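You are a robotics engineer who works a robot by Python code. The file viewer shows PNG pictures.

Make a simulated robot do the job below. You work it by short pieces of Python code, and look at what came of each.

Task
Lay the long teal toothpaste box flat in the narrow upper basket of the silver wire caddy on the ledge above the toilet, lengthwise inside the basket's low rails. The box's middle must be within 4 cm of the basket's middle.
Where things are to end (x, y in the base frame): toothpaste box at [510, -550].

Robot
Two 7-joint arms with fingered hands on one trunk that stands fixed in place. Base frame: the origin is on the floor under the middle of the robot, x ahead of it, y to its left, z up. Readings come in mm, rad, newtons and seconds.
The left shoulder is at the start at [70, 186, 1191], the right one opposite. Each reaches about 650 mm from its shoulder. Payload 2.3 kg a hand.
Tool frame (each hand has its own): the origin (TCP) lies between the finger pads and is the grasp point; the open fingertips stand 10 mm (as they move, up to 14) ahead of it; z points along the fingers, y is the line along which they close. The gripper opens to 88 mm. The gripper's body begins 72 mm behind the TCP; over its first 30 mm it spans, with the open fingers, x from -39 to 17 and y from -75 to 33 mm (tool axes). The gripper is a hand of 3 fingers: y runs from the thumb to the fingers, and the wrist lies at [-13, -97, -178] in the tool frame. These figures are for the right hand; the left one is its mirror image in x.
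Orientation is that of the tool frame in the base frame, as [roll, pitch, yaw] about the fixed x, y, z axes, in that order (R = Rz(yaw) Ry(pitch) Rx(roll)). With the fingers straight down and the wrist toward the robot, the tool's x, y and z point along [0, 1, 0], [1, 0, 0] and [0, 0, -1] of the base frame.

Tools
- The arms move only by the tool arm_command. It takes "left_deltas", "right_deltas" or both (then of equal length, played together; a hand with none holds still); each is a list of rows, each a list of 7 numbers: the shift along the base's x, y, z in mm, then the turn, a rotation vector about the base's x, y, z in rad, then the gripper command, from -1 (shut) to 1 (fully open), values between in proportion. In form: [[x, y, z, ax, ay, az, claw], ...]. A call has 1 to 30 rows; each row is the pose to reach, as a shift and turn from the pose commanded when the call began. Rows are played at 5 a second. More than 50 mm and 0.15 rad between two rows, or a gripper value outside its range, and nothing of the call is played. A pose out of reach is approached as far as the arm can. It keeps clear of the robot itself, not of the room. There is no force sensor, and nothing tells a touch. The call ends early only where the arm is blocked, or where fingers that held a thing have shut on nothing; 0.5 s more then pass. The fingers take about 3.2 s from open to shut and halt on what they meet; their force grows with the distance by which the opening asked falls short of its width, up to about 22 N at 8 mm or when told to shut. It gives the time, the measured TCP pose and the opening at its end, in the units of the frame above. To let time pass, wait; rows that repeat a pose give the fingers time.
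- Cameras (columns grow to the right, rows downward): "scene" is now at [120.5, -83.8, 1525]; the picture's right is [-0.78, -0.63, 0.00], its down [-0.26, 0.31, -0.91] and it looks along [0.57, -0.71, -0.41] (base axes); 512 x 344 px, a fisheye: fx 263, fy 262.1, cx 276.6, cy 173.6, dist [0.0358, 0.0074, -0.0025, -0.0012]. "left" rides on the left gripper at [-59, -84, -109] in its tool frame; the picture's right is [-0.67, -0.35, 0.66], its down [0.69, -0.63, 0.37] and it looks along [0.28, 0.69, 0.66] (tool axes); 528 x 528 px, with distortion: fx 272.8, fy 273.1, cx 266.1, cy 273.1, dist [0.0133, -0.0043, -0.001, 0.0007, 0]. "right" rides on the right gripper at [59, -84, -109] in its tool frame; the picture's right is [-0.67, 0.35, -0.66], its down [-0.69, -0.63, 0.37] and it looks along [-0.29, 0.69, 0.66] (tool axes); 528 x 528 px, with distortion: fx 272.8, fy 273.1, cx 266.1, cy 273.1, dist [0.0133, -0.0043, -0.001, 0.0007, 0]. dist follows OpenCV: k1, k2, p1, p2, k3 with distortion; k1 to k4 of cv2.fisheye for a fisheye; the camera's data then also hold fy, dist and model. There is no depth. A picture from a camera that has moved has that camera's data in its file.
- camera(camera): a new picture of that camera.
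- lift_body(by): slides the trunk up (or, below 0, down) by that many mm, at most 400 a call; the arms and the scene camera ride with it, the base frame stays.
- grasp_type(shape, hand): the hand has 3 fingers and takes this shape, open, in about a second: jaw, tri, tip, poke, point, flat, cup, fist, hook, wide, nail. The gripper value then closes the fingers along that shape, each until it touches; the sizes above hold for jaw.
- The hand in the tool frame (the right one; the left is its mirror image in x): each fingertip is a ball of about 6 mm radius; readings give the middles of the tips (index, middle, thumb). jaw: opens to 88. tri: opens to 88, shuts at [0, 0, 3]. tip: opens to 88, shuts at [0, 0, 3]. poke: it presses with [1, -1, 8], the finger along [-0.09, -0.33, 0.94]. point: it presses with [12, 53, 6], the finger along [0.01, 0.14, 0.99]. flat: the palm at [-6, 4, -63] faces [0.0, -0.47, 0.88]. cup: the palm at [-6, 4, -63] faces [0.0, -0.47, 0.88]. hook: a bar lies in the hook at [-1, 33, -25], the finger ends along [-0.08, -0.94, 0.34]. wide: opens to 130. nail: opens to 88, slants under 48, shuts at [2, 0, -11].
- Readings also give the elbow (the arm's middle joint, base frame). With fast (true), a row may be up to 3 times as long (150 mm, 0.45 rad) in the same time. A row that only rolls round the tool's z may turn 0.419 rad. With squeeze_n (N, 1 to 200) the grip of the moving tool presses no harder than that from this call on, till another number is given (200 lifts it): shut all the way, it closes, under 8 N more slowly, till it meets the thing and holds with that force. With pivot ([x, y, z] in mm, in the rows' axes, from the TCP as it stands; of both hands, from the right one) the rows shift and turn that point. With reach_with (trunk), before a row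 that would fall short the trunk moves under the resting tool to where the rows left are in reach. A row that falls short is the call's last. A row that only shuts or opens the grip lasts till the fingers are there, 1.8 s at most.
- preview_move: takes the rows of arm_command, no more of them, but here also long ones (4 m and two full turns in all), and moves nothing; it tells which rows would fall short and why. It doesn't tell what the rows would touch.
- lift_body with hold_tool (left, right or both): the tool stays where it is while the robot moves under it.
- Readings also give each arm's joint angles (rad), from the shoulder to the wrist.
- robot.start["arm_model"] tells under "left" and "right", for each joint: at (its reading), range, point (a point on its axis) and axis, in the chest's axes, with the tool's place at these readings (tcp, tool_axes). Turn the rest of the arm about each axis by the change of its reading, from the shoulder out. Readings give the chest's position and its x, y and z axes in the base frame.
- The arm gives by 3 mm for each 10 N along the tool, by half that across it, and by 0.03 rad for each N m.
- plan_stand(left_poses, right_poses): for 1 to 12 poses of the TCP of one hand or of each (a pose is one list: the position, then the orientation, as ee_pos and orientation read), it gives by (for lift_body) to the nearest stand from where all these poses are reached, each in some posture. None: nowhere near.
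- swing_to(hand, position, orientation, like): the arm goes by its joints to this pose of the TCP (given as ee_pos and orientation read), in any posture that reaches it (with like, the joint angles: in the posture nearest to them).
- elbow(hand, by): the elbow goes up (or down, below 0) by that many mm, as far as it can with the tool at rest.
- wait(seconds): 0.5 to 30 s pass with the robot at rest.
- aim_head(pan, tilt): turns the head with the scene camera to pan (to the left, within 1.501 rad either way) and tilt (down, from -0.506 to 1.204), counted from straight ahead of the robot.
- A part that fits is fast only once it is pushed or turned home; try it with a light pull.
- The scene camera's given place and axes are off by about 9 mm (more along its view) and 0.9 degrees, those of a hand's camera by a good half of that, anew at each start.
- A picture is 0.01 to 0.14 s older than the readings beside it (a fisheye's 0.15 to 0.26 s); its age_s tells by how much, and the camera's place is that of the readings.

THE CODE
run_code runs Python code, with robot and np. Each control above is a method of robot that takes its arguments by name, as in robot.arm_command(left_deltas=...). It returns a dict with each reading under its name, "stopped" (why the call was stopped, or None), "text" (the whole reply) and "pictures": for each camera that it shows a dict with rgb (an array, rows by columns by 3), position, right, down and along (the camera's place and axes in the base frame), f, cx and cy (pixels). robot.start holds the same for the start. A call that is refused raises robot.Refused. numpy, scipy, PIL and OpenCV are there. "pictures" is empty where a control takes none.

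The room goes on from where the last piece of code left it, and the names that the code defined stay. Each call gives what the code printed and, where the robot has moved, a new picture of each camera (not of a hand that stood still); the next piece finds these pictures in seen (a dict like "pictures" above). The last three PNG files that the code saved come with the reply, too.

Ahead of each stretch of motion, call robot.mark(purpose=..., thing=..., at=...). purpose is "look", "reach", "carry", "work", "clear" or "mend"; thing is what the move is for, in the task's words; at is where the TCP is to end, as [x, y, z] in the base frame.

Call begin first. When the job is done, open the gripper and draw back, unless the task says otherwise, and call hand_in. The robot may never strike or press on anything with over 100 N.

Request:
begin()

```text
The code runs in /workdir/runs/start0.
time: 0.0
left_ee_pos: [499.9, 184.0, 1245.9]
left_orientation: [-3.14, -0.003, 1.57]
left_gripper_width: 87.3
left_shape: jaw
left_fingertips: [[-5.0, 48.7, 2.5], [8.6, 50.0, 2.4], [-0.5, -50.0, 1.6]]
left_joint angles: [2.695, 0.009, -0.054, 1.061, 0.052, -0.986, -0.061]
left_elbow: [191.9, 187.5, 1388.4]
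right_ee_pos: [159.9, -455.8, 1244.9]
right_orientation: [-3.14, -0.003, 1.572]
right_gripper_width: 87.4
right_shape: jaw
right_fingertips: [[5.0, 48.8, 1.9], [-9.2, 49.8, 2.6], [0.4, -50.1, 0.8]]
right_joint angles: [2.789, 0.283, -1.979, 1.412, -2.094, 1.848, 1.257]
right_elbow: [133.8, -271.5, 1395.8]
trunk travel left (down, up): [-749.0, 91.0]
chest position: [4.4, -2.4, 1192.1]
chest axes: [[1.0, 0.0, -0.0033], [0.0, 1.0, 0.0018], [0.0033, -0.0018, 1.0]]
head pan, tilt: [-0.89, 0.414]
at 0 s; pictures: scene, right, left
```

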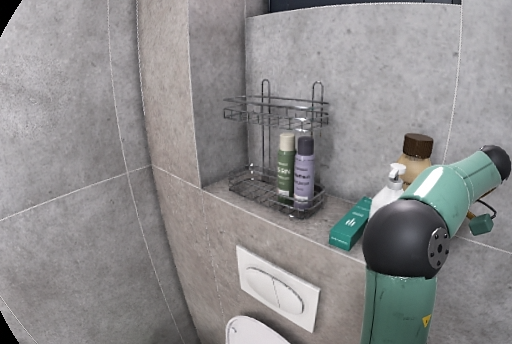

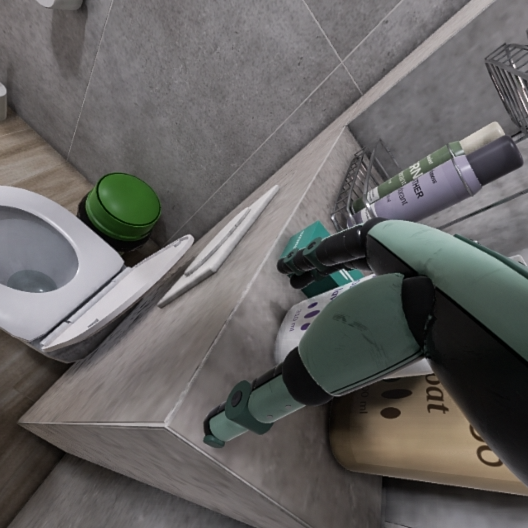

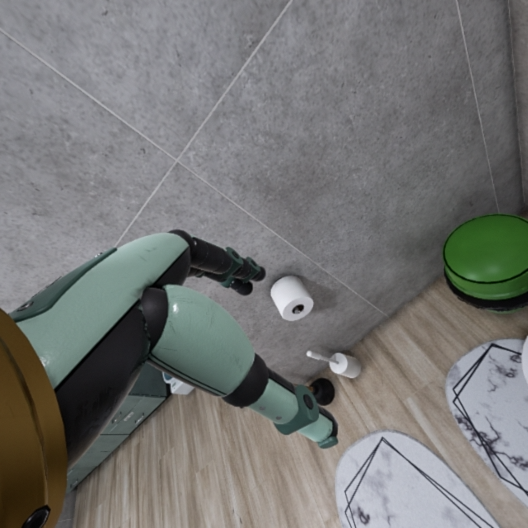

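```python
from PIL import Image
import cv2, json
S=robot.start
print(S.keys())
for k,v in S['pictures'].items():
    print(k,{a:(b if a!='rgb' else b.shape) for a,b in v.items()})
print(S['arm_model'])
def up(p,name,box=None,s=4):
    im=Image.fromarray(p['rgb'])
    if box: im=im.crop(box)
    im=im.resize((im.width*s,im.height*s),Image.BICUBIC); im.save(name)
up(S['pictures']['scene'],'a.png',(200,60,440,270),5)
up(S['pictures']['right'],'b.png',None,2)
```

```text
dict_keys(['stopped', 'text', 'time', 'left_ee_pos', 'left_orientation', 'left_gripper_width', 'left_shape', 'left_fingertips', 'left_joint angles', 'left_elbow', 'right_ee_pos', 'right_orientation', 'right_gripper_width', 'right_shape', 'right_fingertips', 'right_joint angles', 'right_elbow', 'trunk travel left (down, up)', 'chest position', 'chest axes', 'head pan, tilt', 'pictures', 'arm_model'])
scene {'position': array([ 120.5,  -83.8, 1525. ]), 'right': array([-0.7776, -0.6287,  0.0014]), 'down': array([-0.2556,  0.3141, -0.9143]), 'along': array([ 0.5744, -0.7114, -0.405 ]), 'f': 263.0, 'cx': 276.6, 'cy': 173.6, 'fy': 262.1, 'dist': array([ 0.0358,  0.0074, -0.0025, -0.0012]), 'model': 'fisheye', 'age_s': 0.22, 'rgb': (344, 512, 3)}
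right {'position': array([  78.7, -397. , 1356.2]), 'right': array([ 0.3502, -0.6719,  0.6527]), 'down': array([-0.6303, -0.6844, -0.3664]), 'along': array([ 0.6928, -0.2831, -0.6632]), 'f': 272.8, 'cx': 266.1, 'cy': 273.1, 'fy': 273.1, 'dist': array([ 0.0133, -0.0043, -0.001 ,  0.0007,  0.    ]), 'model': 'radial', 'age_s': 0.107, 'rgb': (528, 528, 3)}
left {'position': array([ 416.9,  126.3, 1353.9]), 'right': array([-0.3501, -0.6686, -0.656 ]), 'down': array([-0.63  ,  0.6863, -0.3632]), 'along': array([ 0.6931,  0.2862, -0.6616]), 'f': 272.8, 'cx': 266.1, 'cy': 273.1, 'fy': 273.1, 'dist': array([ 0.0133, -0.0043, -0.001 ,  0.0007,  0.    ]), 'model': 'radial', 'age_s': 0.091, 'rgb': (528, 528, 3)}
{'left': {'at': [2.69409, 0.00942, -0.05376, 1.06116, 0.05306, -0.98611, -0.06178], 'range': [[-1.15192, 2.96706], [-0.40143, 2.56563], [-2.56563, 2.56563], [0.03491, 2.51327], [-2.86234, 2.86234], [-2.00713, 2.00713], [-3.00197, 3.00197]], 'point': [[66.1, 134.4, -0.3], [66.1, 188.1, -0.4], [95.6, 188.9, 61.6], [185.2, 191.9, 196.3], [251.1, 195.0, 223.7], [394.2, 202.4, 233.0], [427.5, 202.3, 189.3]], 'axis': [[0.0, -1.0, 0.0018], [-0.9029, 0.0008, 0.4298], [-0.4298, -0.011, -0.9029], [-0.0525, 0.9985, 0.0128], [-0.9965, -0.0516, -0.0654], [0.049, -0.998, 0.0401], [-0.6061, 0.0022, 0.7954]], 'slides': [False, False, False, False, False, False, False], 'tcp': [492.0, 189.2, 55.8], 'tool_axes': [[0.0001, 1.0, -0.0027], [1.0, -0.0001, 0.0054], [0.0054, -0.0027, -1.0]]}, 'right': {'at': [2.78939, 0.28344, -1.97833, 1.41145, -2.09474, 1.84883, 1.25664], 'range': [[-1.15192, 2.96706], [-0.40143, 2.56563], [-2.56563, 2.56563], [0.03491, 2.51327], [-2.86234, 2.86234], [-2.00713, 2.00713], [-3.00197, 3.00197]], 'point': [[66.1, -130.0, 0.2], [66.1, -183.8, 0.3], [88.6, -202.8, 62.2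], [130.6, -267.7, 204.4], [112.6, -332.6, 228.1], [54.8, -463.9, 233.9], [88.1, -464.0, 190.1]], 'axis': [[0.0, -1.0, 0.0018], [0.9397, -0.0006, -0.3419], [0.3283, -0.2779, 0.9028], [0.8248, -0.3814, -0.4174], [-0.4024, -0.9146, 0.0406], [0.7566, -0.3073, 0.5772], [0.606, -0.0018, -0.7954]], 'slides': [False, False, False, False, False, False, False], 'tcp': [152.6, -451.6, 56.6], 'tool_axes': [[-0.0003, 1.0, -0.0025], [1.0, 0.0003, 0.0053], [0.0053, -0.0025, -1.0]]}}
at 0 s; pictures: a.png, b.png
```

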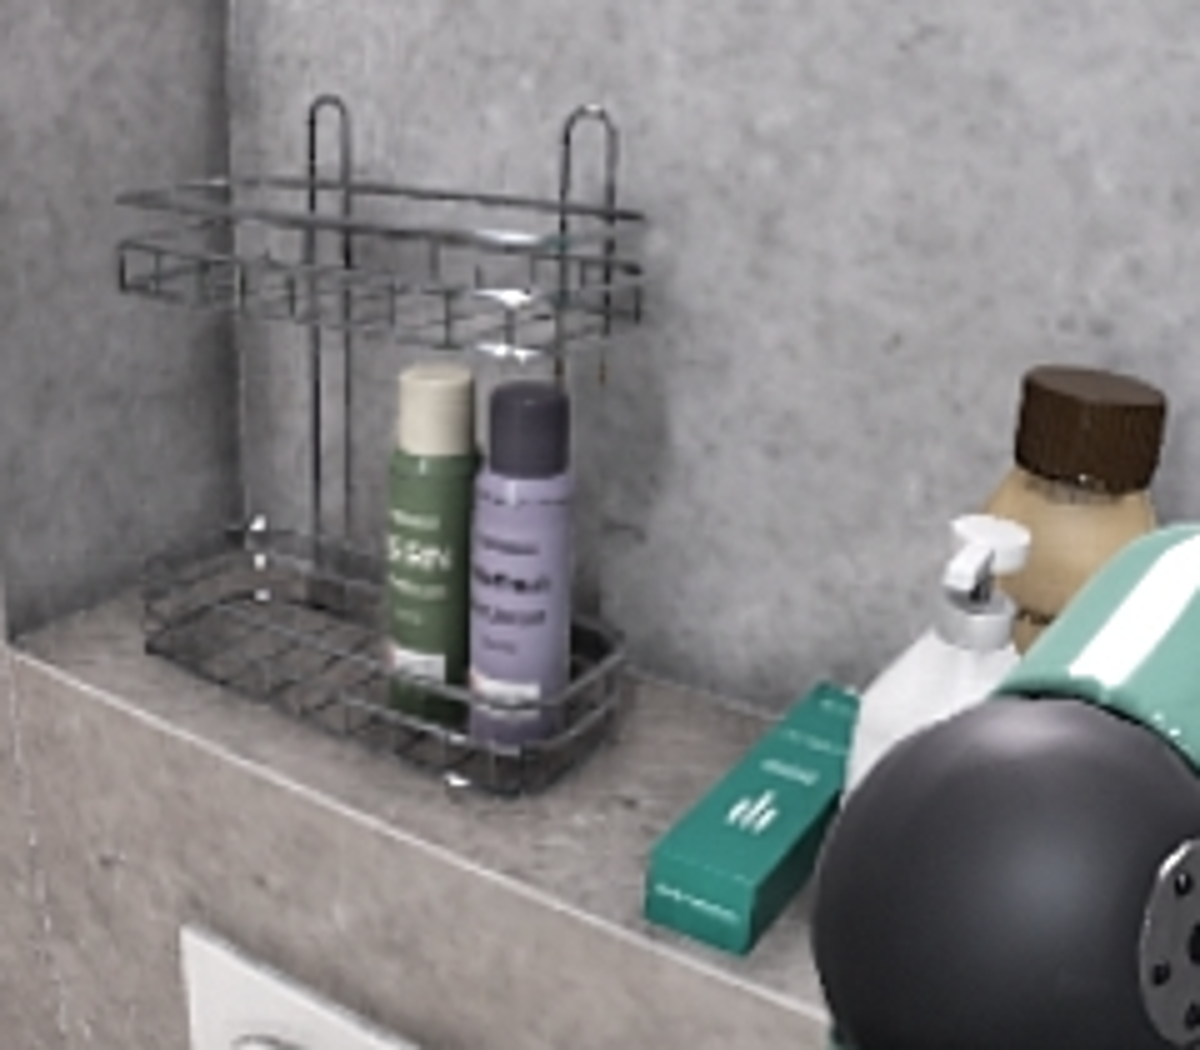

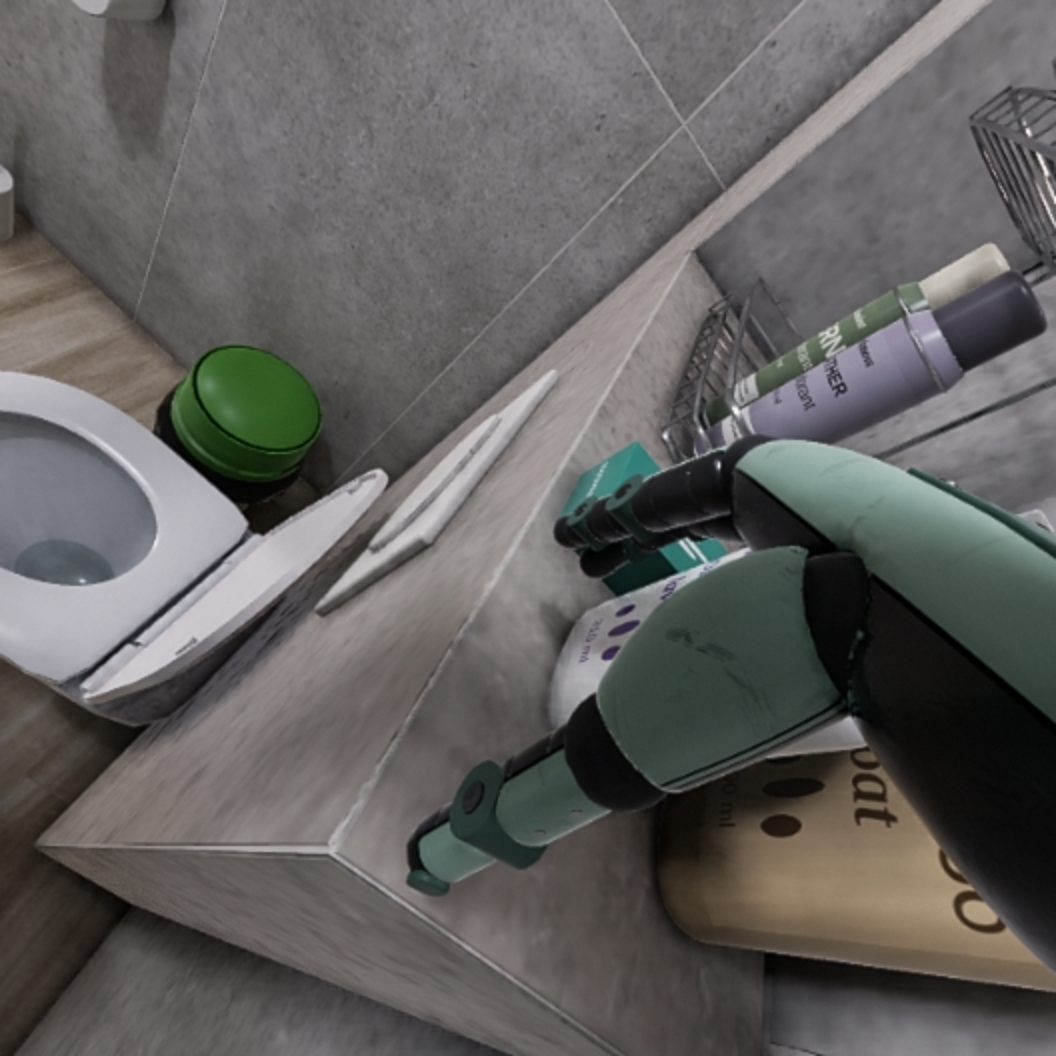

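```python
def K(p): return np.array([[p['f'],0,p['cx']],[0,p['fy'],p['cy']],[0,0,1.]])
def Rc(p): return np.array([p['right'],p['down'],p['along']]).T
def ray(p,uv):
    u=np.array([[uv]],float)
    if p['model']=='fisheye': n=cv2.fisheye.undistortPoints(u,K(p),np.array(p['dist'],float))[0,0]
    else: n=cv2.undistortPoints(u,K(p),np.array(p['dist'],float))[0,0]
    d=Rc(p)@np.array([n[0],n[1],1]); return np.array(p['position'],float),d/np.linalg.norm(d)
def proj(p,X):
    X=np.atleast_2d(np.array(X,float)); c=(X-p['position'])@Rc(p)
    if p['model']=='fisheye': u,_=cv2.fisheye.projectPoints(c[None],np.zeros(3),np.zeros(3),K(p),np.array(p['dist'],float))
    else: u,_=cv2.projectPoints(c,np.zeros(3),np.zeros(3),K(p),np.array(p['dist'],float))
    return u.reshape(-1,2)
def tri(*obs):
    A=np.zeros((3,3));b=np.zeros(3);rs=[ray(p,uv) for p,uv in obs]
    for o,d in rs:
        M=np.eye(3)-np.outer(d,d);A+=M;b+=M@o
    X=np.linalg.solve(A,b)
    return X.round(1),[round(float(np.linalg.norm(np.cross(X-o,d))),1) for o,d in rs]
def onp(p,uv,ax,val):
    o,d=ray(p,uv); return (o+d*(val-o[ax])/d[ax]).round(1)
s0=S['pictures']['scene'];r0=S['pictures']['right']
print('ledge far',tri((s0,(201.5,188)),(r0,(345.5,125.3))))
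print('plate',tri((s0,(236.5,245)),(r0,(277.5,185))))
print('purple cap top',tri((s0,(305.5,138.5)),(r0,(514,150))))
print('box top corner',tri((s0,(329.7,229.5)),(r0,(318.5,220.5))))
up(r0,'a.png',(250,160,410,320),6)
up(s0,'b.png',(310,180,400,260),10)
up(s0,'c.png',(210,70,340,150),9)
```

```text
ledge far (array([ 687.1, -452.8, 1201.9]), [6.0, 6.0])
plate (array([ 543.5, -440.2, 1084.9]), [6.8, 6.8])
purple cap top (array([ 409.1, -543.2, 1373.5]), [5.4, 5.4])
box top corner (array([ 296.3, -463.7, 1235. ]), [6.0, 6.0])
at 0 s; pictures: a.png, b.png, c.png
```

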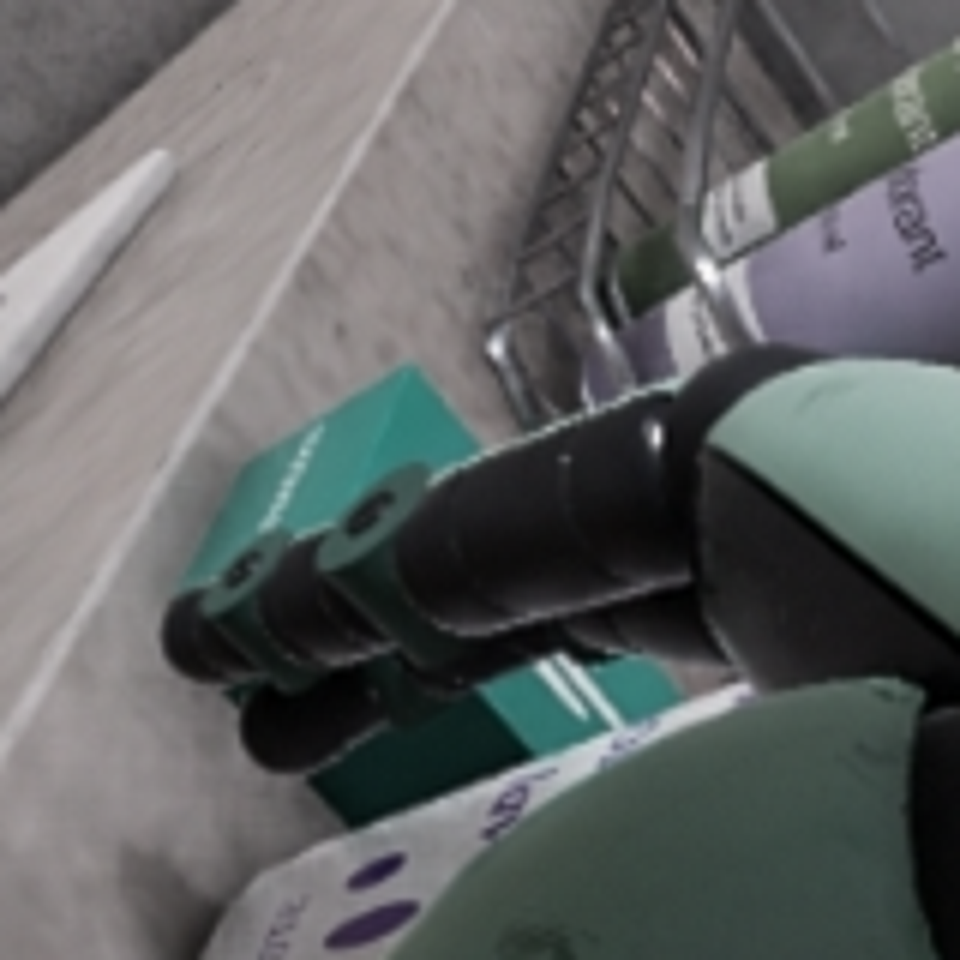

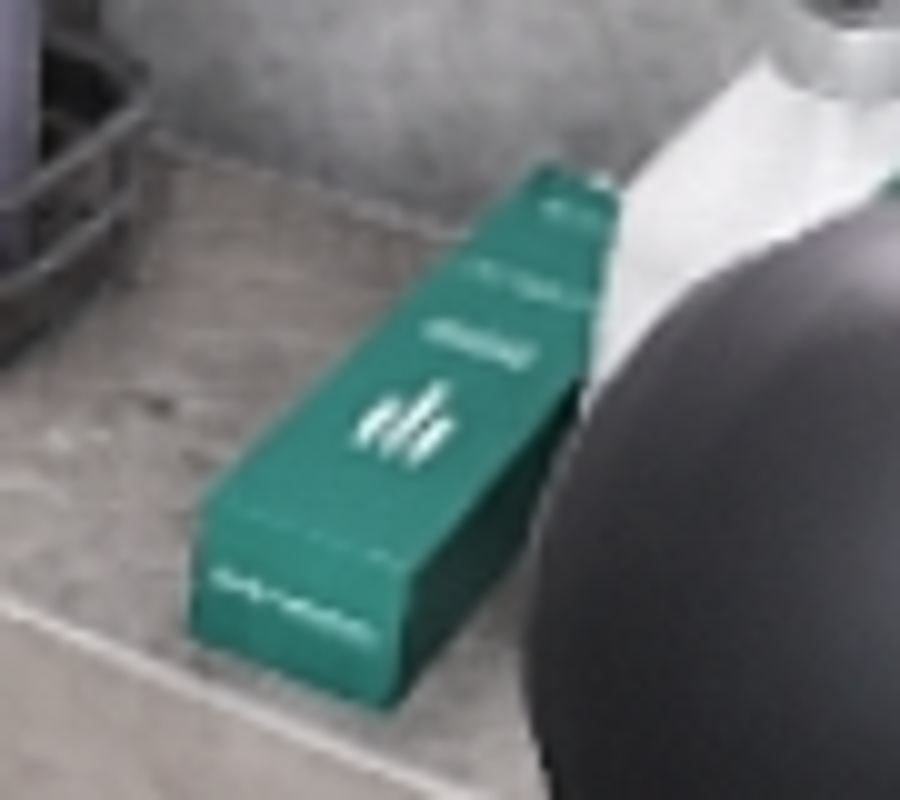

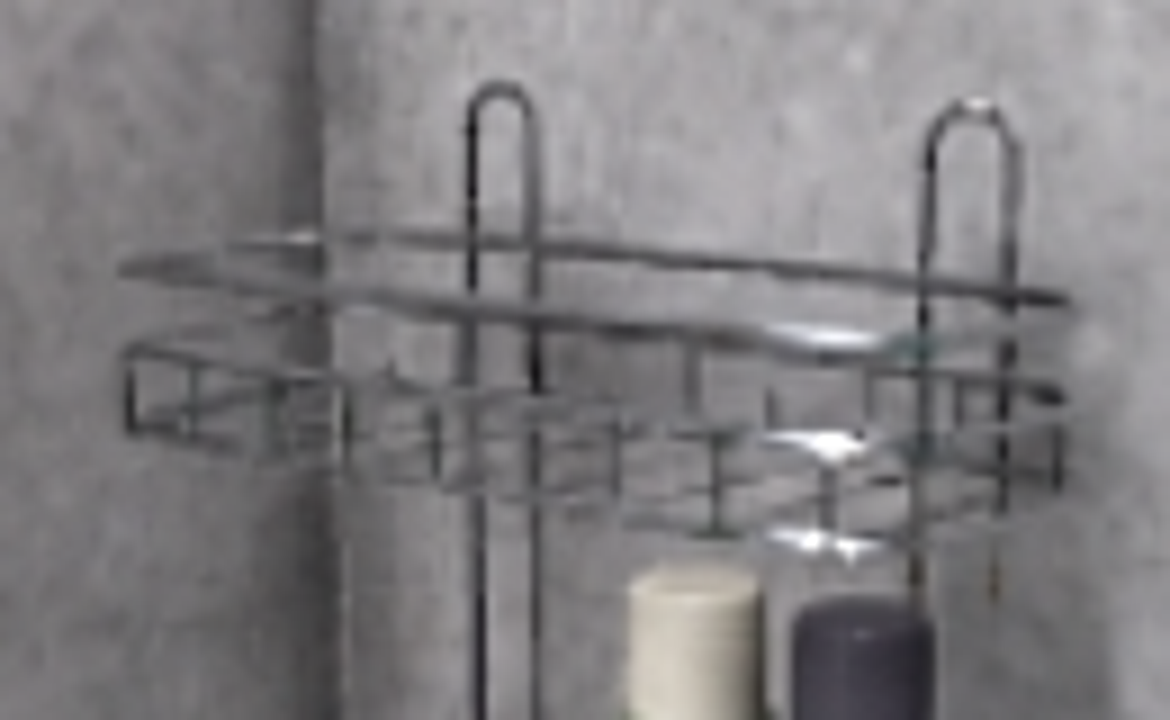

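```python
zl=1200
def sc(u,v): return (310+u/10-.5,180+v/10-.5)
print('box bottom', onp(s0,sc(192,638),2,zl), onp(s0,sc(390,712),2,zl))
for z in (1232,1236,1240):
    print('box top',z,[onp(s0,sc(*q),2,z) for q in [(203,505),(408,570),(545,160)]])
print('ledge edge',[onp(s0,q,2,zl) for q in [(201.5,188),sc(0,600),sc(470,795)]])
print('ledge back',[onp(s0,q,2,zl) for q in [sc(160,135),sc(440,235)]])
print('ledge edge R',[onp(r0,q,2,zl) for q in [(345.5,125.3),(165.5,425),(250,283),(297,527),(382,490)]])
def s5(u,v): return (200+u/5-.5,60+v/5-.5)
print('lower basket',[onp(s0,s5(*q),2,zl+4) for q in [(148,648),(470,785),(520,795),(620,715),(262,597)]])
def s9(u,v): return (210+u/9-.5,70+v/9-.5)
for n,q in dict(topL=(120,268),topNear=(830,340),topR=(1068,300),topFar=(300,237),midL=(125,350),midN=(830,442),midR=(1065,395),botL=(128,430),botN=(830,545),botR=(1060,485),loop1=(500,85),loop2=(975,105)).items():
    print(n,[onp(s0,s9(*q),1,y) for y in (-500,-520,-590,-610)])
up(r0,'a.png',(428,0,528,160),6)
up(r0,'b.png',(310,110,528,290),5)
```

```text
box bottom [ 291.3 -457.2 1200. ] [ 249.2 -459.8 1200. ]
box top 1232 [array([ 292.6, -456.9, 1232. ]), array([ 251.6, -461.5, 1232. ]), array([ 292.8, -629.4, 1232. ])]
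box top 1236 [array([ 290.3, -451.8, 1236. ]), array([ 249.8, -456.4, 1236. ]), array([ 290.5, -622. , 1236. ])]
box top 1240 [array([ 287.9, -446.7, 1240. ]), array([ 248. , -451.2, 1240. ]), array([ 288.1, -614.5, 1240. ])]
ledge edge [array([ 680.8, -446.2, 1200. ]), array([ 328.1, -444.8, 1200. ]), array([ 226.3, -446.8, 1200. ])]
ledge back [array([ 401.3, -637.5, 1200. ]), array([ 318.4, -634.4, 1200. ])]
ledge edge R [array([ 716.4, -458.6, 1200. ]), array([ 109. , -455.7, 1200. ]), array([ 220.5, -455.6, 1200. ]), array([ 103.8, -563.6, 1200. ]), array([ 157.7, -652.1, 1200. ])]
lower basket [array([ 609.8, -487.1, 1204. ]), array([ 398.7, -488.1, 1204. ]), array([ 376.7, -495.2, 1204. ]), array([ 377.2, -584. , 1204. ]), array([ 607.3, -573.1, 1204. ])]
topL [array([ 626.2, -500. , 1440.4]), array([ 650.5, -520. , 1436.4]), array([ 735.5, -590. , 1422.1]), array([ 759.8, -610. , 1418.1])]
topNear [array([ 395.6, -500. , 1443. ]), array([ 408.9, -520. , 1439. ]), array([ 455.1, -590. , 1425.2]), array([ 468.4, -610. , 1421.3])]
topR [array([ 339.7, -500. , 1457.9]), array([ 350.3, -520. , 1454.7]), array([ 387.1, -590. , 1443.4]), array([ 397.7, -610. , 1440.2])]
topFar [array([ 554.8, -500. , 1453.1]), array([ 575.6, -520. , 1449.6]), array([ 648.7, -590. , 1437.5]), array([ 669.5, -610. , 1434.1])]
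midL [array([ 625.8, -500. , 1417.5]), array([ 650.1, -520. , 1412.4]), array([ 735.1, -590. , 1394.3]), array([ 759.4, -610. , 1389.1])]
midN [array([ 394.9, -500. , 1420.9]), array([ 408.1, -520. , 1415.9]), array([ 454.2, -590. , 1398.4]), array([ 467.4, -610. , 1393.4])]
midR [array([ 339.3, -500. , 1438.8]), array([ 349.8, -520. , 1434.6]), array([ 386.6, -590. , 1420.1]), array([ 397.1, -610. , 1416. ])]
botL [array([ 626.4, -500. , 1394.8]), array([ 650.7, -520. , 1388.6]), array([ 735.8, -590. , 1366.7]), array([ 760.1, -610. , 1360.4])]
botN [array([ 394.1, -500. , 1398.2]), array([ 407.2, -520. , 1392.1]), array([ 453.3, -590. , 1370.8]), array([ 466.4, -610. , 1364.7])]
botR [array([ 339.2, -500. , 1420.3]), array([ 349.7, -520. , 1415.3]), array([ 386.5, -590. , 1397.6]), array([ 397. , -610. , 1392.6])]
loop1 [array([ 487.5, -500. , 1493.1]), array([ 505.1, -520. , 1491.6]), array([ 566.8, -590. , 1486.3]), array([ 584.5, -610. , 1484.7])]
loop2 [array([ 362.6, -500. , 1494.9]), array([ 374.2, -520. , 1493.4]), array([ 414.9, -590. , 1488.4]), array([ 426.5, -610. , 1486.9])]
at 0 s; pictures: a.png, b.png
```

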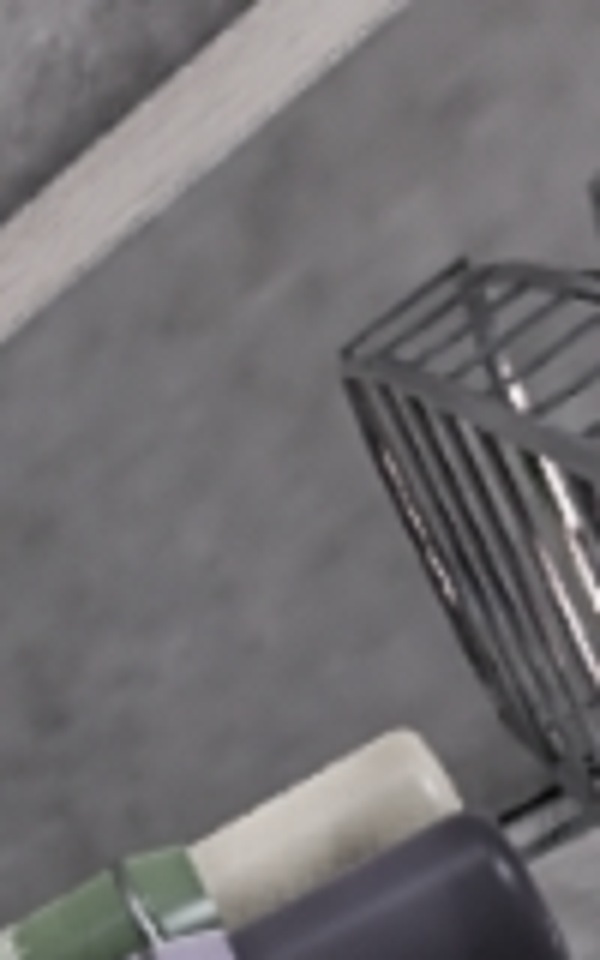

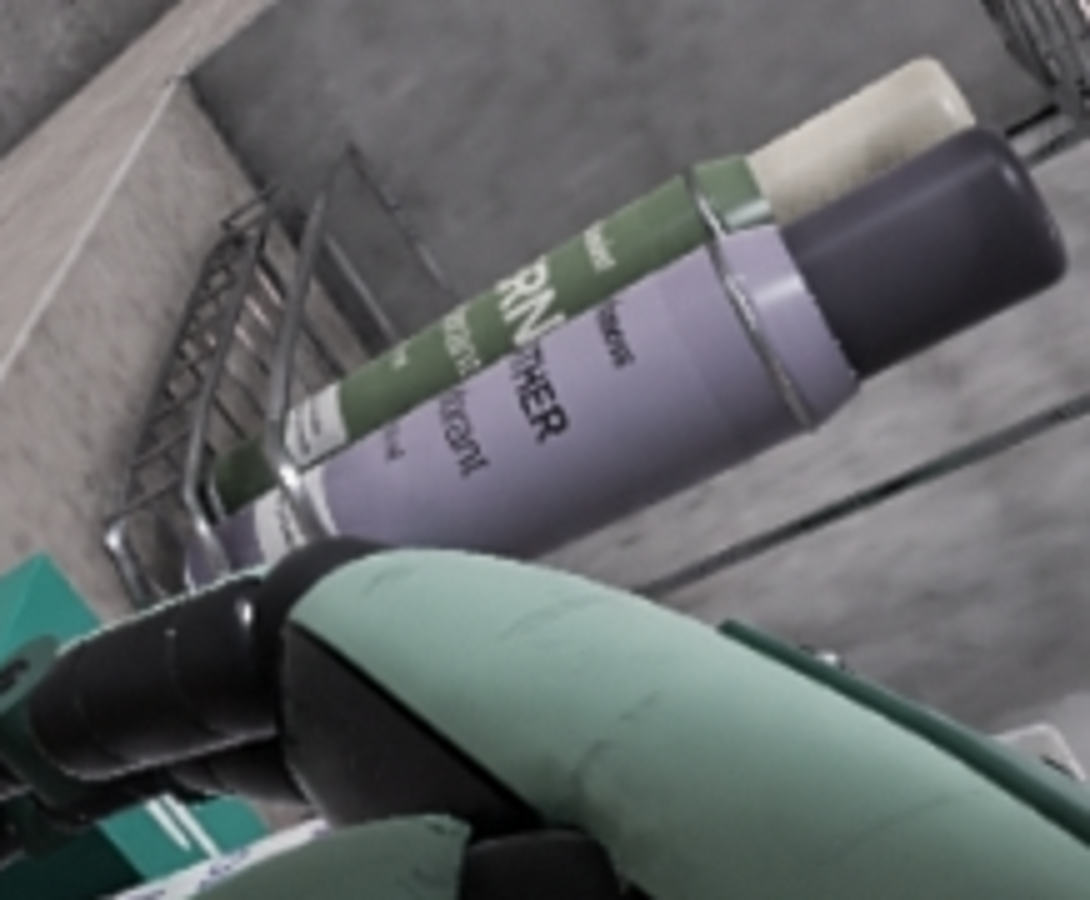

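```python
from scipy.spatial.transform import Rotation as Ro
from scipy.optimize import least_squares
M=S['arm_model']['right']
q0=np.array(M['at']);PT=np.array(M['point']);AX=np.array(M['axis']);AX/=np.linalg.norm(AX,axis=1)[:,None];RG=np.array(M['range'])
T0=np.array(M['tcp']);R0=np.array(M['tool_axes']).T
CH=np.array(S['chest position']);CA=np.array(S['chest axes']).T
def fk(q,lift=0,pts=False):
    R=np.eye(3);t=np.zeros(3);P=[]
    for i in range(7):
        P.append(R@PT[i]+t)
        Ri=Ro.from_rotvec(AX[i]*(q[i]-q0[i])).as_matrix()
        t=t+R@(PT[i]-Ri@PT[i]);R=R@Ri
    c=CH+[0,0,lift]
    p=CA@(R@T0+t)+c;Rt=CA@R@R0
    if pts: return p,Rt,np.array(P)@CA.T+c
    return p,Rt
print(fk(q0,0,True))
def ik(p,R,lift,qi,w=0.0):
    def f(q):
        pp,RR=fk(q,lift)
        return np.r_[pp-p,200*Ro.from_matrix(RR@R.T).as_rotvec(),w*(q-qi)]
    r=least_squares(f,np.clip(qi,RG[:,0]+.031,RG[:,1]-.031),bounds=(RG[:,0]+.03,RG[:,1]-.03),max_nfev=80)
    return r.x,np.linalg.norm(r.fun[:6])
rng=np.random.default_rng(0)
def iks(p,R,lift,n=10):
    out=[]
    for i in range(n):
        q,e=ik(np.array(p,float),R,lift,rng.uniform(RG[:,0],RG[:,1]))
        out.append((e,q))
    return sorted(out,key=lambda a:a[0])
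def Rg(a):
    a=np.radians(a);c,s=np.cos(a),np.sin(a)
    return np.array([[0,-s,c],[-1,0,0],[0,-c,-s]]).T
Rz=lambda d:Ro.from_euler('z',d,degrees=True).as_matrix()
rpy=lambda R:Ro.from_matrix(R).as_euler('xyz')
np.set_printoptions(suppress=True,precision=3,linewidth=160)
for a in (35,45):
    for nm,p,R in (('grasp',[272,-500,1220],Rg(a)),('place',[465,-550,1420],Rz(90)@Rg(a))):
        o=iks(p,R,91,8)
        print(a,nm)
        for e,q in o[:5]: print('  ',round(e,1),q,fk(q,91,True)[2][3].round())
    print(robot.plan_stand(right_poses=[[272,-500,1220,*rpy(Rg(a))],[465,-550,1420,*rpy(Rz(90)@Rg(a))]])['text'])
```

```text
(array([ 157.18678, -454.10188, 1247.38354]), array([[-3.08250000e-04,  1.00001749e+00,  2.00000000e-03],
       [ 1.00000450e+00,  2.90460000e-04, -7.00000000e-04],
       [-6.99010000e-04,  2.00054000e-03, -1.00002199e+00]]), array([[  70.50066, -132.40036, 1191.84787],
       [  70.50099, -186.20054, 1191.85103],
       [  93.20526, -205.31196, 1253.64258],
       [ 135.67452, -270.46792, 1395.58716],
       [ 117.75273, -335.41058, 1419.22974],
       [  59.97187, -466.72102, 1424.98414],
       [  93.12733, -466.74218, 1381.07407]]))
35 grasp
   0.0 [ 2.535  0.485 -0.224  1.597 -1.232 -1.586 -2.693] [ 203. -297. 1434.]
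   0.0 [ 2.565  0.761  0.052  1.597 -1.494 -1.878 -2.631] [ 181. -343. 1410.]
   0.0 [2.556 0.828 0.128 1.598 1.584 1.95  0.515] [ 176. -353. 1401.]
   0.0 [ 2.344  0.085 -0.643  1.597 -0.743 -1.189 -2.956] [ 246. -219. 1428.]
   0.0 [ 2.49   0.346 -0.358  1.598  2.054  1.443  0.387] [ 217. -271. 1439.]
35 place
   0.0 [ 2.176  1.021  1.916  0.747  0.779  1.307 -1.746] [ 180. -370. 1368.]
   0.0 [ 2.103  1.003  2.093  0.746 -2.467 -1.337  1.359] [ 185. -368. 1364.]
   0.0 [ 2.122  1.009  2.043  0.747  0.705  1.329 -1.771] [ 184. -369. 1365.]
   0.0 [ 2.681  0.944  0.697  0.747  1.511  1.022 -1.606] [ 151. -363. 1406.]
   0.0 [ 2.596  0.988  0.942  0.747  1.343  1.093 -1.618] [ 155. -367. 1397.]
by: None
45 grasp
   0.0 [ 2.238 -0.017 -0.913  1.51  -0.315 -1.129  2.86 ] [ 259. -200. 1413.]
   0.0 [ 1.932 -0.165 -1.333  1.51   0.231 -1.113  2.455] [ 287. -171. 1359.]
   0.0 [ 1.644 -0.18  -1.708  1.51  -2.49   1.245 -0.984] [ 299. -168. 1303.]
   59.5 [-0.906  2.148 -2.536  1.174 -1.765 -1.977 -2.972] [ 189. -371. 1352.]
   71.7 [ 1.682  0.609  2.536  0.065  2.697 -1.977  2.604] [ 262. -306. 1323.]
45 place
   6.1 [ 2.281  0.724  2.07   0.21   0.549  1.267 -2.03 ] [ 203. -323. 1412.]
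   6.1 [ 2.387  0.542 -1.197  0.21   0.663 -1.087  0.977] [ 203. -323. 1412.]
   6.1 [ 2.445  0.693  0.582  0.209 -1.231 -1.136  1.161] [ 203. -323. 1412.]
   6.1 [-0.718  2.43  -2.294  0.209 -1.485 -1.163  1.167] [ 203. -323. 1412.]
   6.5 [-0.744  2.536  2.536  0.115  0.037 -1.112  1.045] [ 207. -327. 1403.]
by: None
at 0 s; pictures: scene
```

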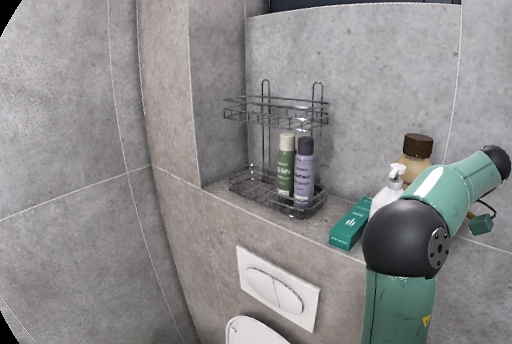

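```python
for a in (15,25,35,45,60):
    print(a,'grasp',[robot.plan_stand(right_poses=[[272,y,1220,*rpy(Rg(a))]])['text'] for y in (-480,-510,-540)])
    print(a,'place',[robot.plan_stand(right_poses=[[x,-550,1420,*rpy(Rz(90)@Rg(a))]])['text'] for x in (430,450,470,490,510)])
```

```text
15 grasp ['by: 0.0', 'by: 0.0', 'by: 0.0']
15 place ['by: 0.0', 'by: None', 'by: None', 'by: None', 'by: None']
25 grasp ['by: 0.0', 'by: 0.0', 'by: 0.0']
25 place ['by: None', 'by: None', 'by: None', 'by: None', 'by: None']
35 grasp ['by: 0.0', 'by: 0.0', 'by: 0.0']
35 place ['by: None', 'by: None', 'by: None', 'by: None', 'by: None']
45 grasp ['by: 0.0', 'by: 0.0', 'by: 0.0']
45 place ['by: None', 'by: None', 'by: None', 'by: None', 'by: None']
60 grasp ['by: 0.0', 'by: 0.0', 'by: None']
60 place ['by: None', 'by: None', 'by: None', 'by: None', 'by: None']
at 0 s; pictures: scene
```

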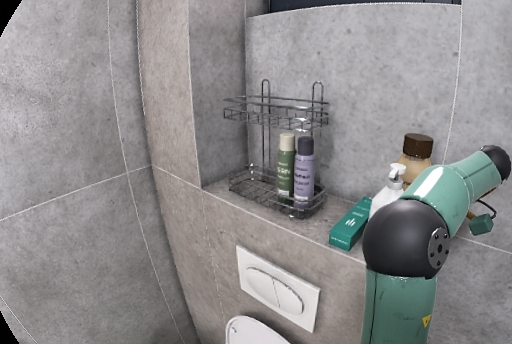

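```python
cur=S
def pose(r=None):
    r=r or cur
    return np.array(r['right_ee_pos'],float),Ro.from_euler('xyz',r['right_orientation']).as_matrix()
def row(p,R,g,ref=None):
    p0,R0_=ref or pose()
    return [*map(float,np.array(p)-p0),*map(float,Ro.from_matrix(R@R0_.T).as_rotvec()),float(g)]
r=robot.preview_move(right_deltas=[row([250,-400,1400],pose()[1],1),row([465,-550,1420],Rz(90)@Rg(35),1)])
print(r['text'])
r=robot.preview_move(right_deltas=[row([250,-400,1300],pose()[1],1),row([272,-500,1220],Rg(35),1)])
print(r['text']);print(r.keys())
```

```text
right hand would fall short: row 1, 2 (row 1: joint 1, 6 at its end (1 is at the shoulder); short by 36.0 mm and 0.0 rad; no clear posture reaches the last pose from here; with reach_with the robot looks for a place from which the rows are in reach)
right fingertips at the last pose, as now bent (base frame): [[469.0, -598.0, 1424.0], [462.0, -599.0, 1412.0], [465.0, -499.0, 1421.0]]
right hand would fall short: row 2 (row 2: joint 5, 6 at its end (1 is at the shoulder); short by 104.0 mm and 2.531 rad; another posture of the arm reaches the last pose; with reach_with the robot looks for a place from which the rows are in reach)
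right fingertips at the last pose, as now bent (base frame): [[222.0, -503.0, 1224.0], [221.0, -496.0, 1212.0], [321.0, -500.0, 1221.0]]
dict_keys(['stopped', 'text', 'right hand would fall short', 'right fingertips at the last pose, as now bent (base frame)', 'pictures'])
at 0 s; pictures: scene
```

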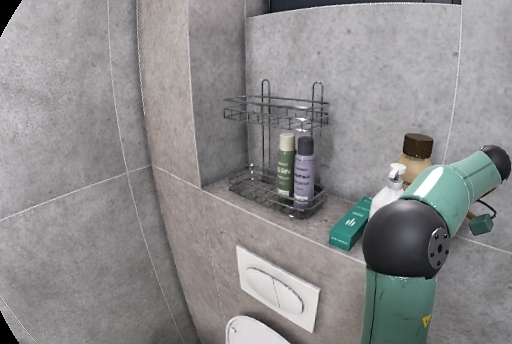

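```python
print('white base',[onp(r0,q,2,1203) for q in [(275,350),(283,322),(278,363),(297,303)]])
print('tan base',[onp(r0,q,2,1203) for q in [(328,420),(331,450),(345,470)]])
for n,q in dict(pumptop=s5(990,530),nozzle=s5(958,590),collar=s5(975,625),shoulderL=s5(862,695),tancap=s5(1095,385),tanL=s5(985,515),tanR=s5(1155,515)).items():
    print(n,[onp(s0,q,1,y) for y in (-480,-500,-520,-540,-580,-600)])
print(tri((s0,s5(958,585)),(r0,(518,260))))
up(r0,'a.png',(428,210,528,310),8)
up(s0,'b.png',(360,120,512,260),7)
```

```text
white base [array([ 187. , -499.3, 1203. ]), array([ 212.6, -496.5, 1203. ]), array([ 180.2, -506. , 1203. ]), array([ 240.2, -502.7, 1203. ])]
tan base [array([ 172. , -569.5, 1203. ]), array([ 154.5, -578.7, 1203. ]), array([ 149.4, -597.6, 1203. ])]
pumptop [array([ 197.9, -480. , 1381.1]), array([ 201.8, -500. , 1373.9]), array([ 205.7, -520. , 1366.6]), array([ 209.6, -540. , 1359.3]), array([ 217.4, -580. , 1344.8]), array([ 221.3, -600. , 1337.6])]
nozzle [array([ 204.6, -480. , 1358.5]), array([ 208.8, -500. , 1350.1]), array([ 213.1, -520. , 1341.7]), array([ 217.3, -540. , 1333.3]), array([ 225.8, -580. , 1316.5]), array([ 230. , -600. , 1308.1])]
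collar [array([ 196.8, -480. , 1348.3]), array([ 200.6, -500. , 1339.4]), array([ 204.5, -520. , 1330.5]), array([ 208.3, -540. , 1321.6]), array([ 216. , -580. , 1303.7]), array([ 219.9, -600. , 1294.8])]
shoulderL [array([ 230.5, -480. , 1311.3]), array([ 236.1, -500. , 1300.5]), array([ 241.7, -520. , 1289.7]), array([ 247.2, -540. , 1279. ]), array([ 258.3, -580. , 1257.4]), array([ 263.9, -600. , 1246.6])]
tancap [array([ 173.5, -480. , 1433.7]), array([ 176.1, -500. , 1429.1]), array([ 178.8, -520. , 1424.5]), array([ 181.5, -540. , 1419.9]), array([ 186.8, -580. , 1410.6]), array([ 189.5, -600. , 1406. ])]
tanL [array([ 200.3, -480. , 1385.5]), array([ 204.3, -500. , 1378.5]), array([ 208.4, -520. , 1371.5]), array([ 212.4, -540. , 1364.4]), array([ 220.5, -580. , 1350.4]), array([ 224.5, -600. , 1343.3])]
tanR [array([ 148.1, -480. , 1399.2]), array([ 149.5, -500. , 1392.8]), array([ 150.9, -520. , 1386.5]), array([ 152.2, -540. , 1380.1]), array([ 155. , -580. , 1367.4]), array([ 156.4, -600. , 1361.1])]
(array([ 210.3, -506. , 1349.7]), [0.3, 0.3])
at 0 s; pictures: a.png, b.png
```

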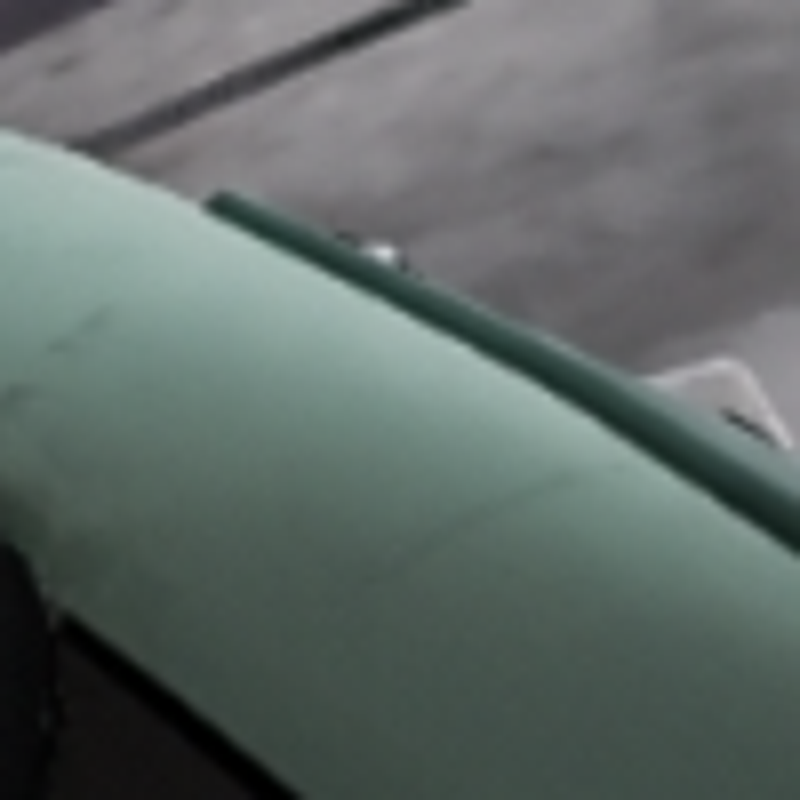

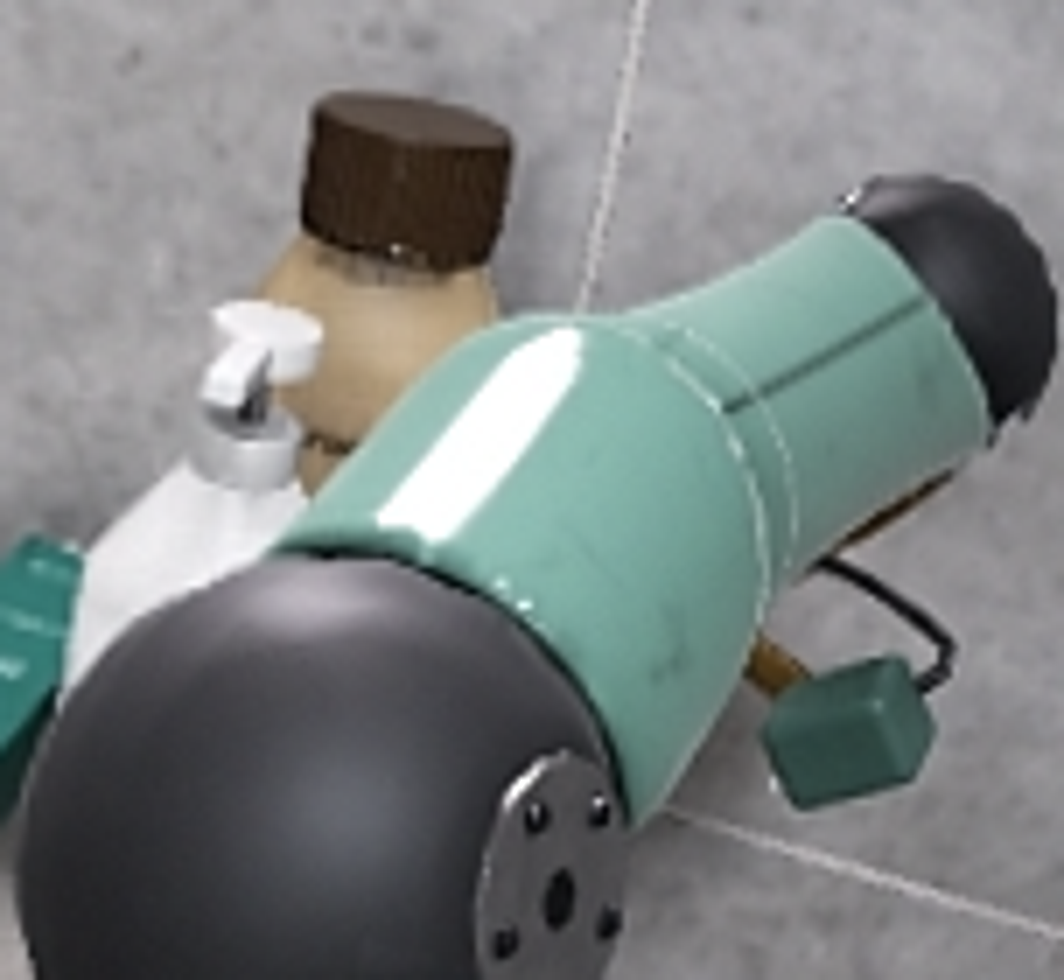

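```python
robot.mark(purpose="reach",thing="toothpaste box",at=[160,-456,1336])
cur=robot.lift_body(by=91)
print(cur['text'])
```

```text
time: 1.7
left_ee_pos: [499.6, 184.5, 1335.3]
left_orientation: [-3.14, -0.003, 1.57]
left_gripper_width: 87.3
left_shape: jaw
left_fingertips: [[-5.0, 48.7, 2.5], [8.6, 50.0, 2.4], [-0.5, -50.0, 1.6]]
left_joint angles: [2.693, 0.01, -0.051, 1.059, 0.049, -0.988, -0.059]
left_elbow: [190.6, 188.6, 1476.4]
right_ee_pos: [159.9, -457.0, 1337.1]
right_orientation: [-3.14, -0.003, 1.572]
right_gripper_width: 87.4
right_shape: jaw
right_fingertips: [[5.0, 48.8, 1.9], [-9.2, 49.8, 2.6], [0.4, -50.1, 0.8]]
right_joint angles: [2.793, 0.283, -1.976, 1.41, -2.1, 1.847, 1.26]
right_elbow: [134.1, -270.5, 1487.5]
trunk travel left (down, up): [-840.0, 0.0]
chest position: [3.8, -1.4, 1280.9]
chest axes: [[1.0, 0.0, -0.003], [0.0, 1.0, 0.0018], [0.003, -0.0018, 1.0]]
head pan, tilt: [-0.89, 0.414]
at 2 s; pictures: scene, right, left
```

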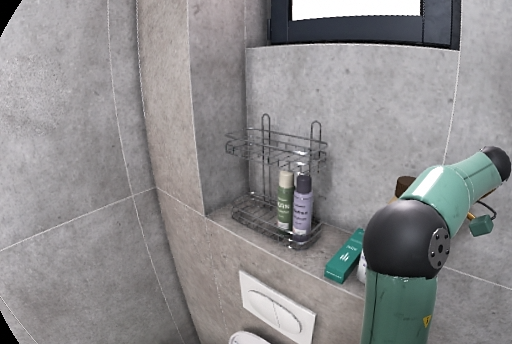

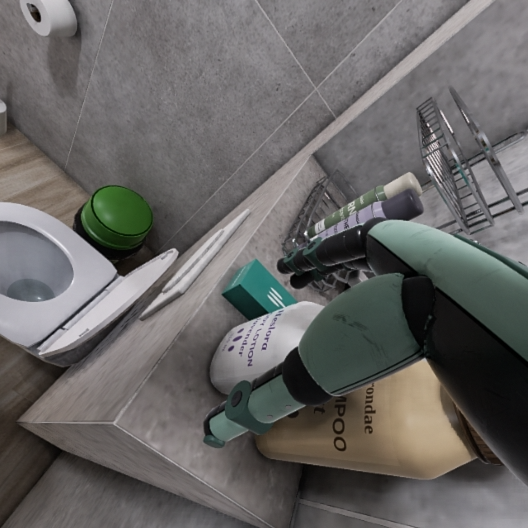

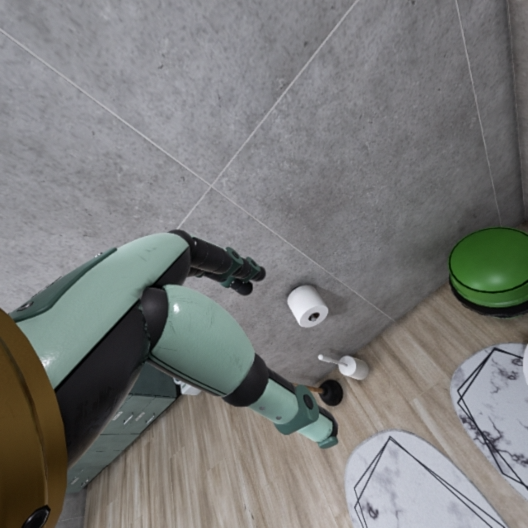

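```python
s1=seen['scene'];r1=seen['right']
for p in (s1,r1): print({a:b for a,b in p.items() if a!='rgb'})
up(s1,'a.png',(215,105,345,185),9)
up(r1,'b.png',(398,70,528,250),6)
up(r1,'c.png',(195,240,345,410),6)
for a in (15,25,35,45,60):
    print(a,'grasp',[robot.plan_stand(right_poses=[[272,y,1220,*rpy(Rg(a))]])['text'] for y in (-480,-510,-540)])
    print(a,'place',[robot.plan_stand(right_poses=[[x,-550,1420,*rpy(Rz(90)@Rg(a))]])['text'] for x in (430,450,470,490,510)])
```

```text
{'position': array([ 120.2,  -83.9, 1615.4]), 'right': array([-0.778, -0.629,  0.001]), 'down': array([-0.255,  0.314, -0.914]), 'along': array([ 0.575, -0.711, -0.405]), 'f': 263.0, 'cx': 276.6, 'cy': 173.6, 'fy': 262.1, 'dist': array([ 0.036,  0.007, -0.003, -0.001]), 'model': 'fisheye', 'age_s': 0.211}
{'position': array([  77.3, -396.7, 1446.7]), 'right': array([ 0.349, -0.672,  0.653]), 'down': array([-0.63 , -0.684, -0.367]), 'along': array([ 0.694, -0.284, -0.662]), 'f': 272.8, 'cx': 266.1, 'cy': 273.1, 'fy': 273.1, 'dist': array([ 0.013, -0.004, -0.001,  0.001,  0.   ]), 'model': 'radial', 'age_s': 0.098}
15 grasp ['by: 0.0', 'by: 0.0', 'by: 0.0']
15 place ['by: 0.0', 'by: 0.0', 'by: 0.0', 'by: 0.0', 'by: 0.0']
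25 grasp ['by: 0.0', 'by: 0.0', 'by: 0.0']
25 place ['by: 0.0', 'by: 0.0', 'by: 0.0', 'by: 0.0', 'by: None']
35 grasp ['by: 0.0', 'by: 0.0', 'by: 0.0']
35 place ['by: 0.0', 'by: 0.0', 'by: None', 'by: None', 'by: None']
45 grasp ['by: 0.0', 'by: 0.0', 'by: 0.0']
45 place ['by: None', 'by: None', 'by: None', 'by: None', 'by: None']
60 grasp ['by: 0.0', 'by: 0.0', 'by: 0.0']
60 place ['by: None', 'by: None', 'by: None', 'by: None', 'by: None']
at 2 s; pictures: scene, a.png, b.png, c.png
```

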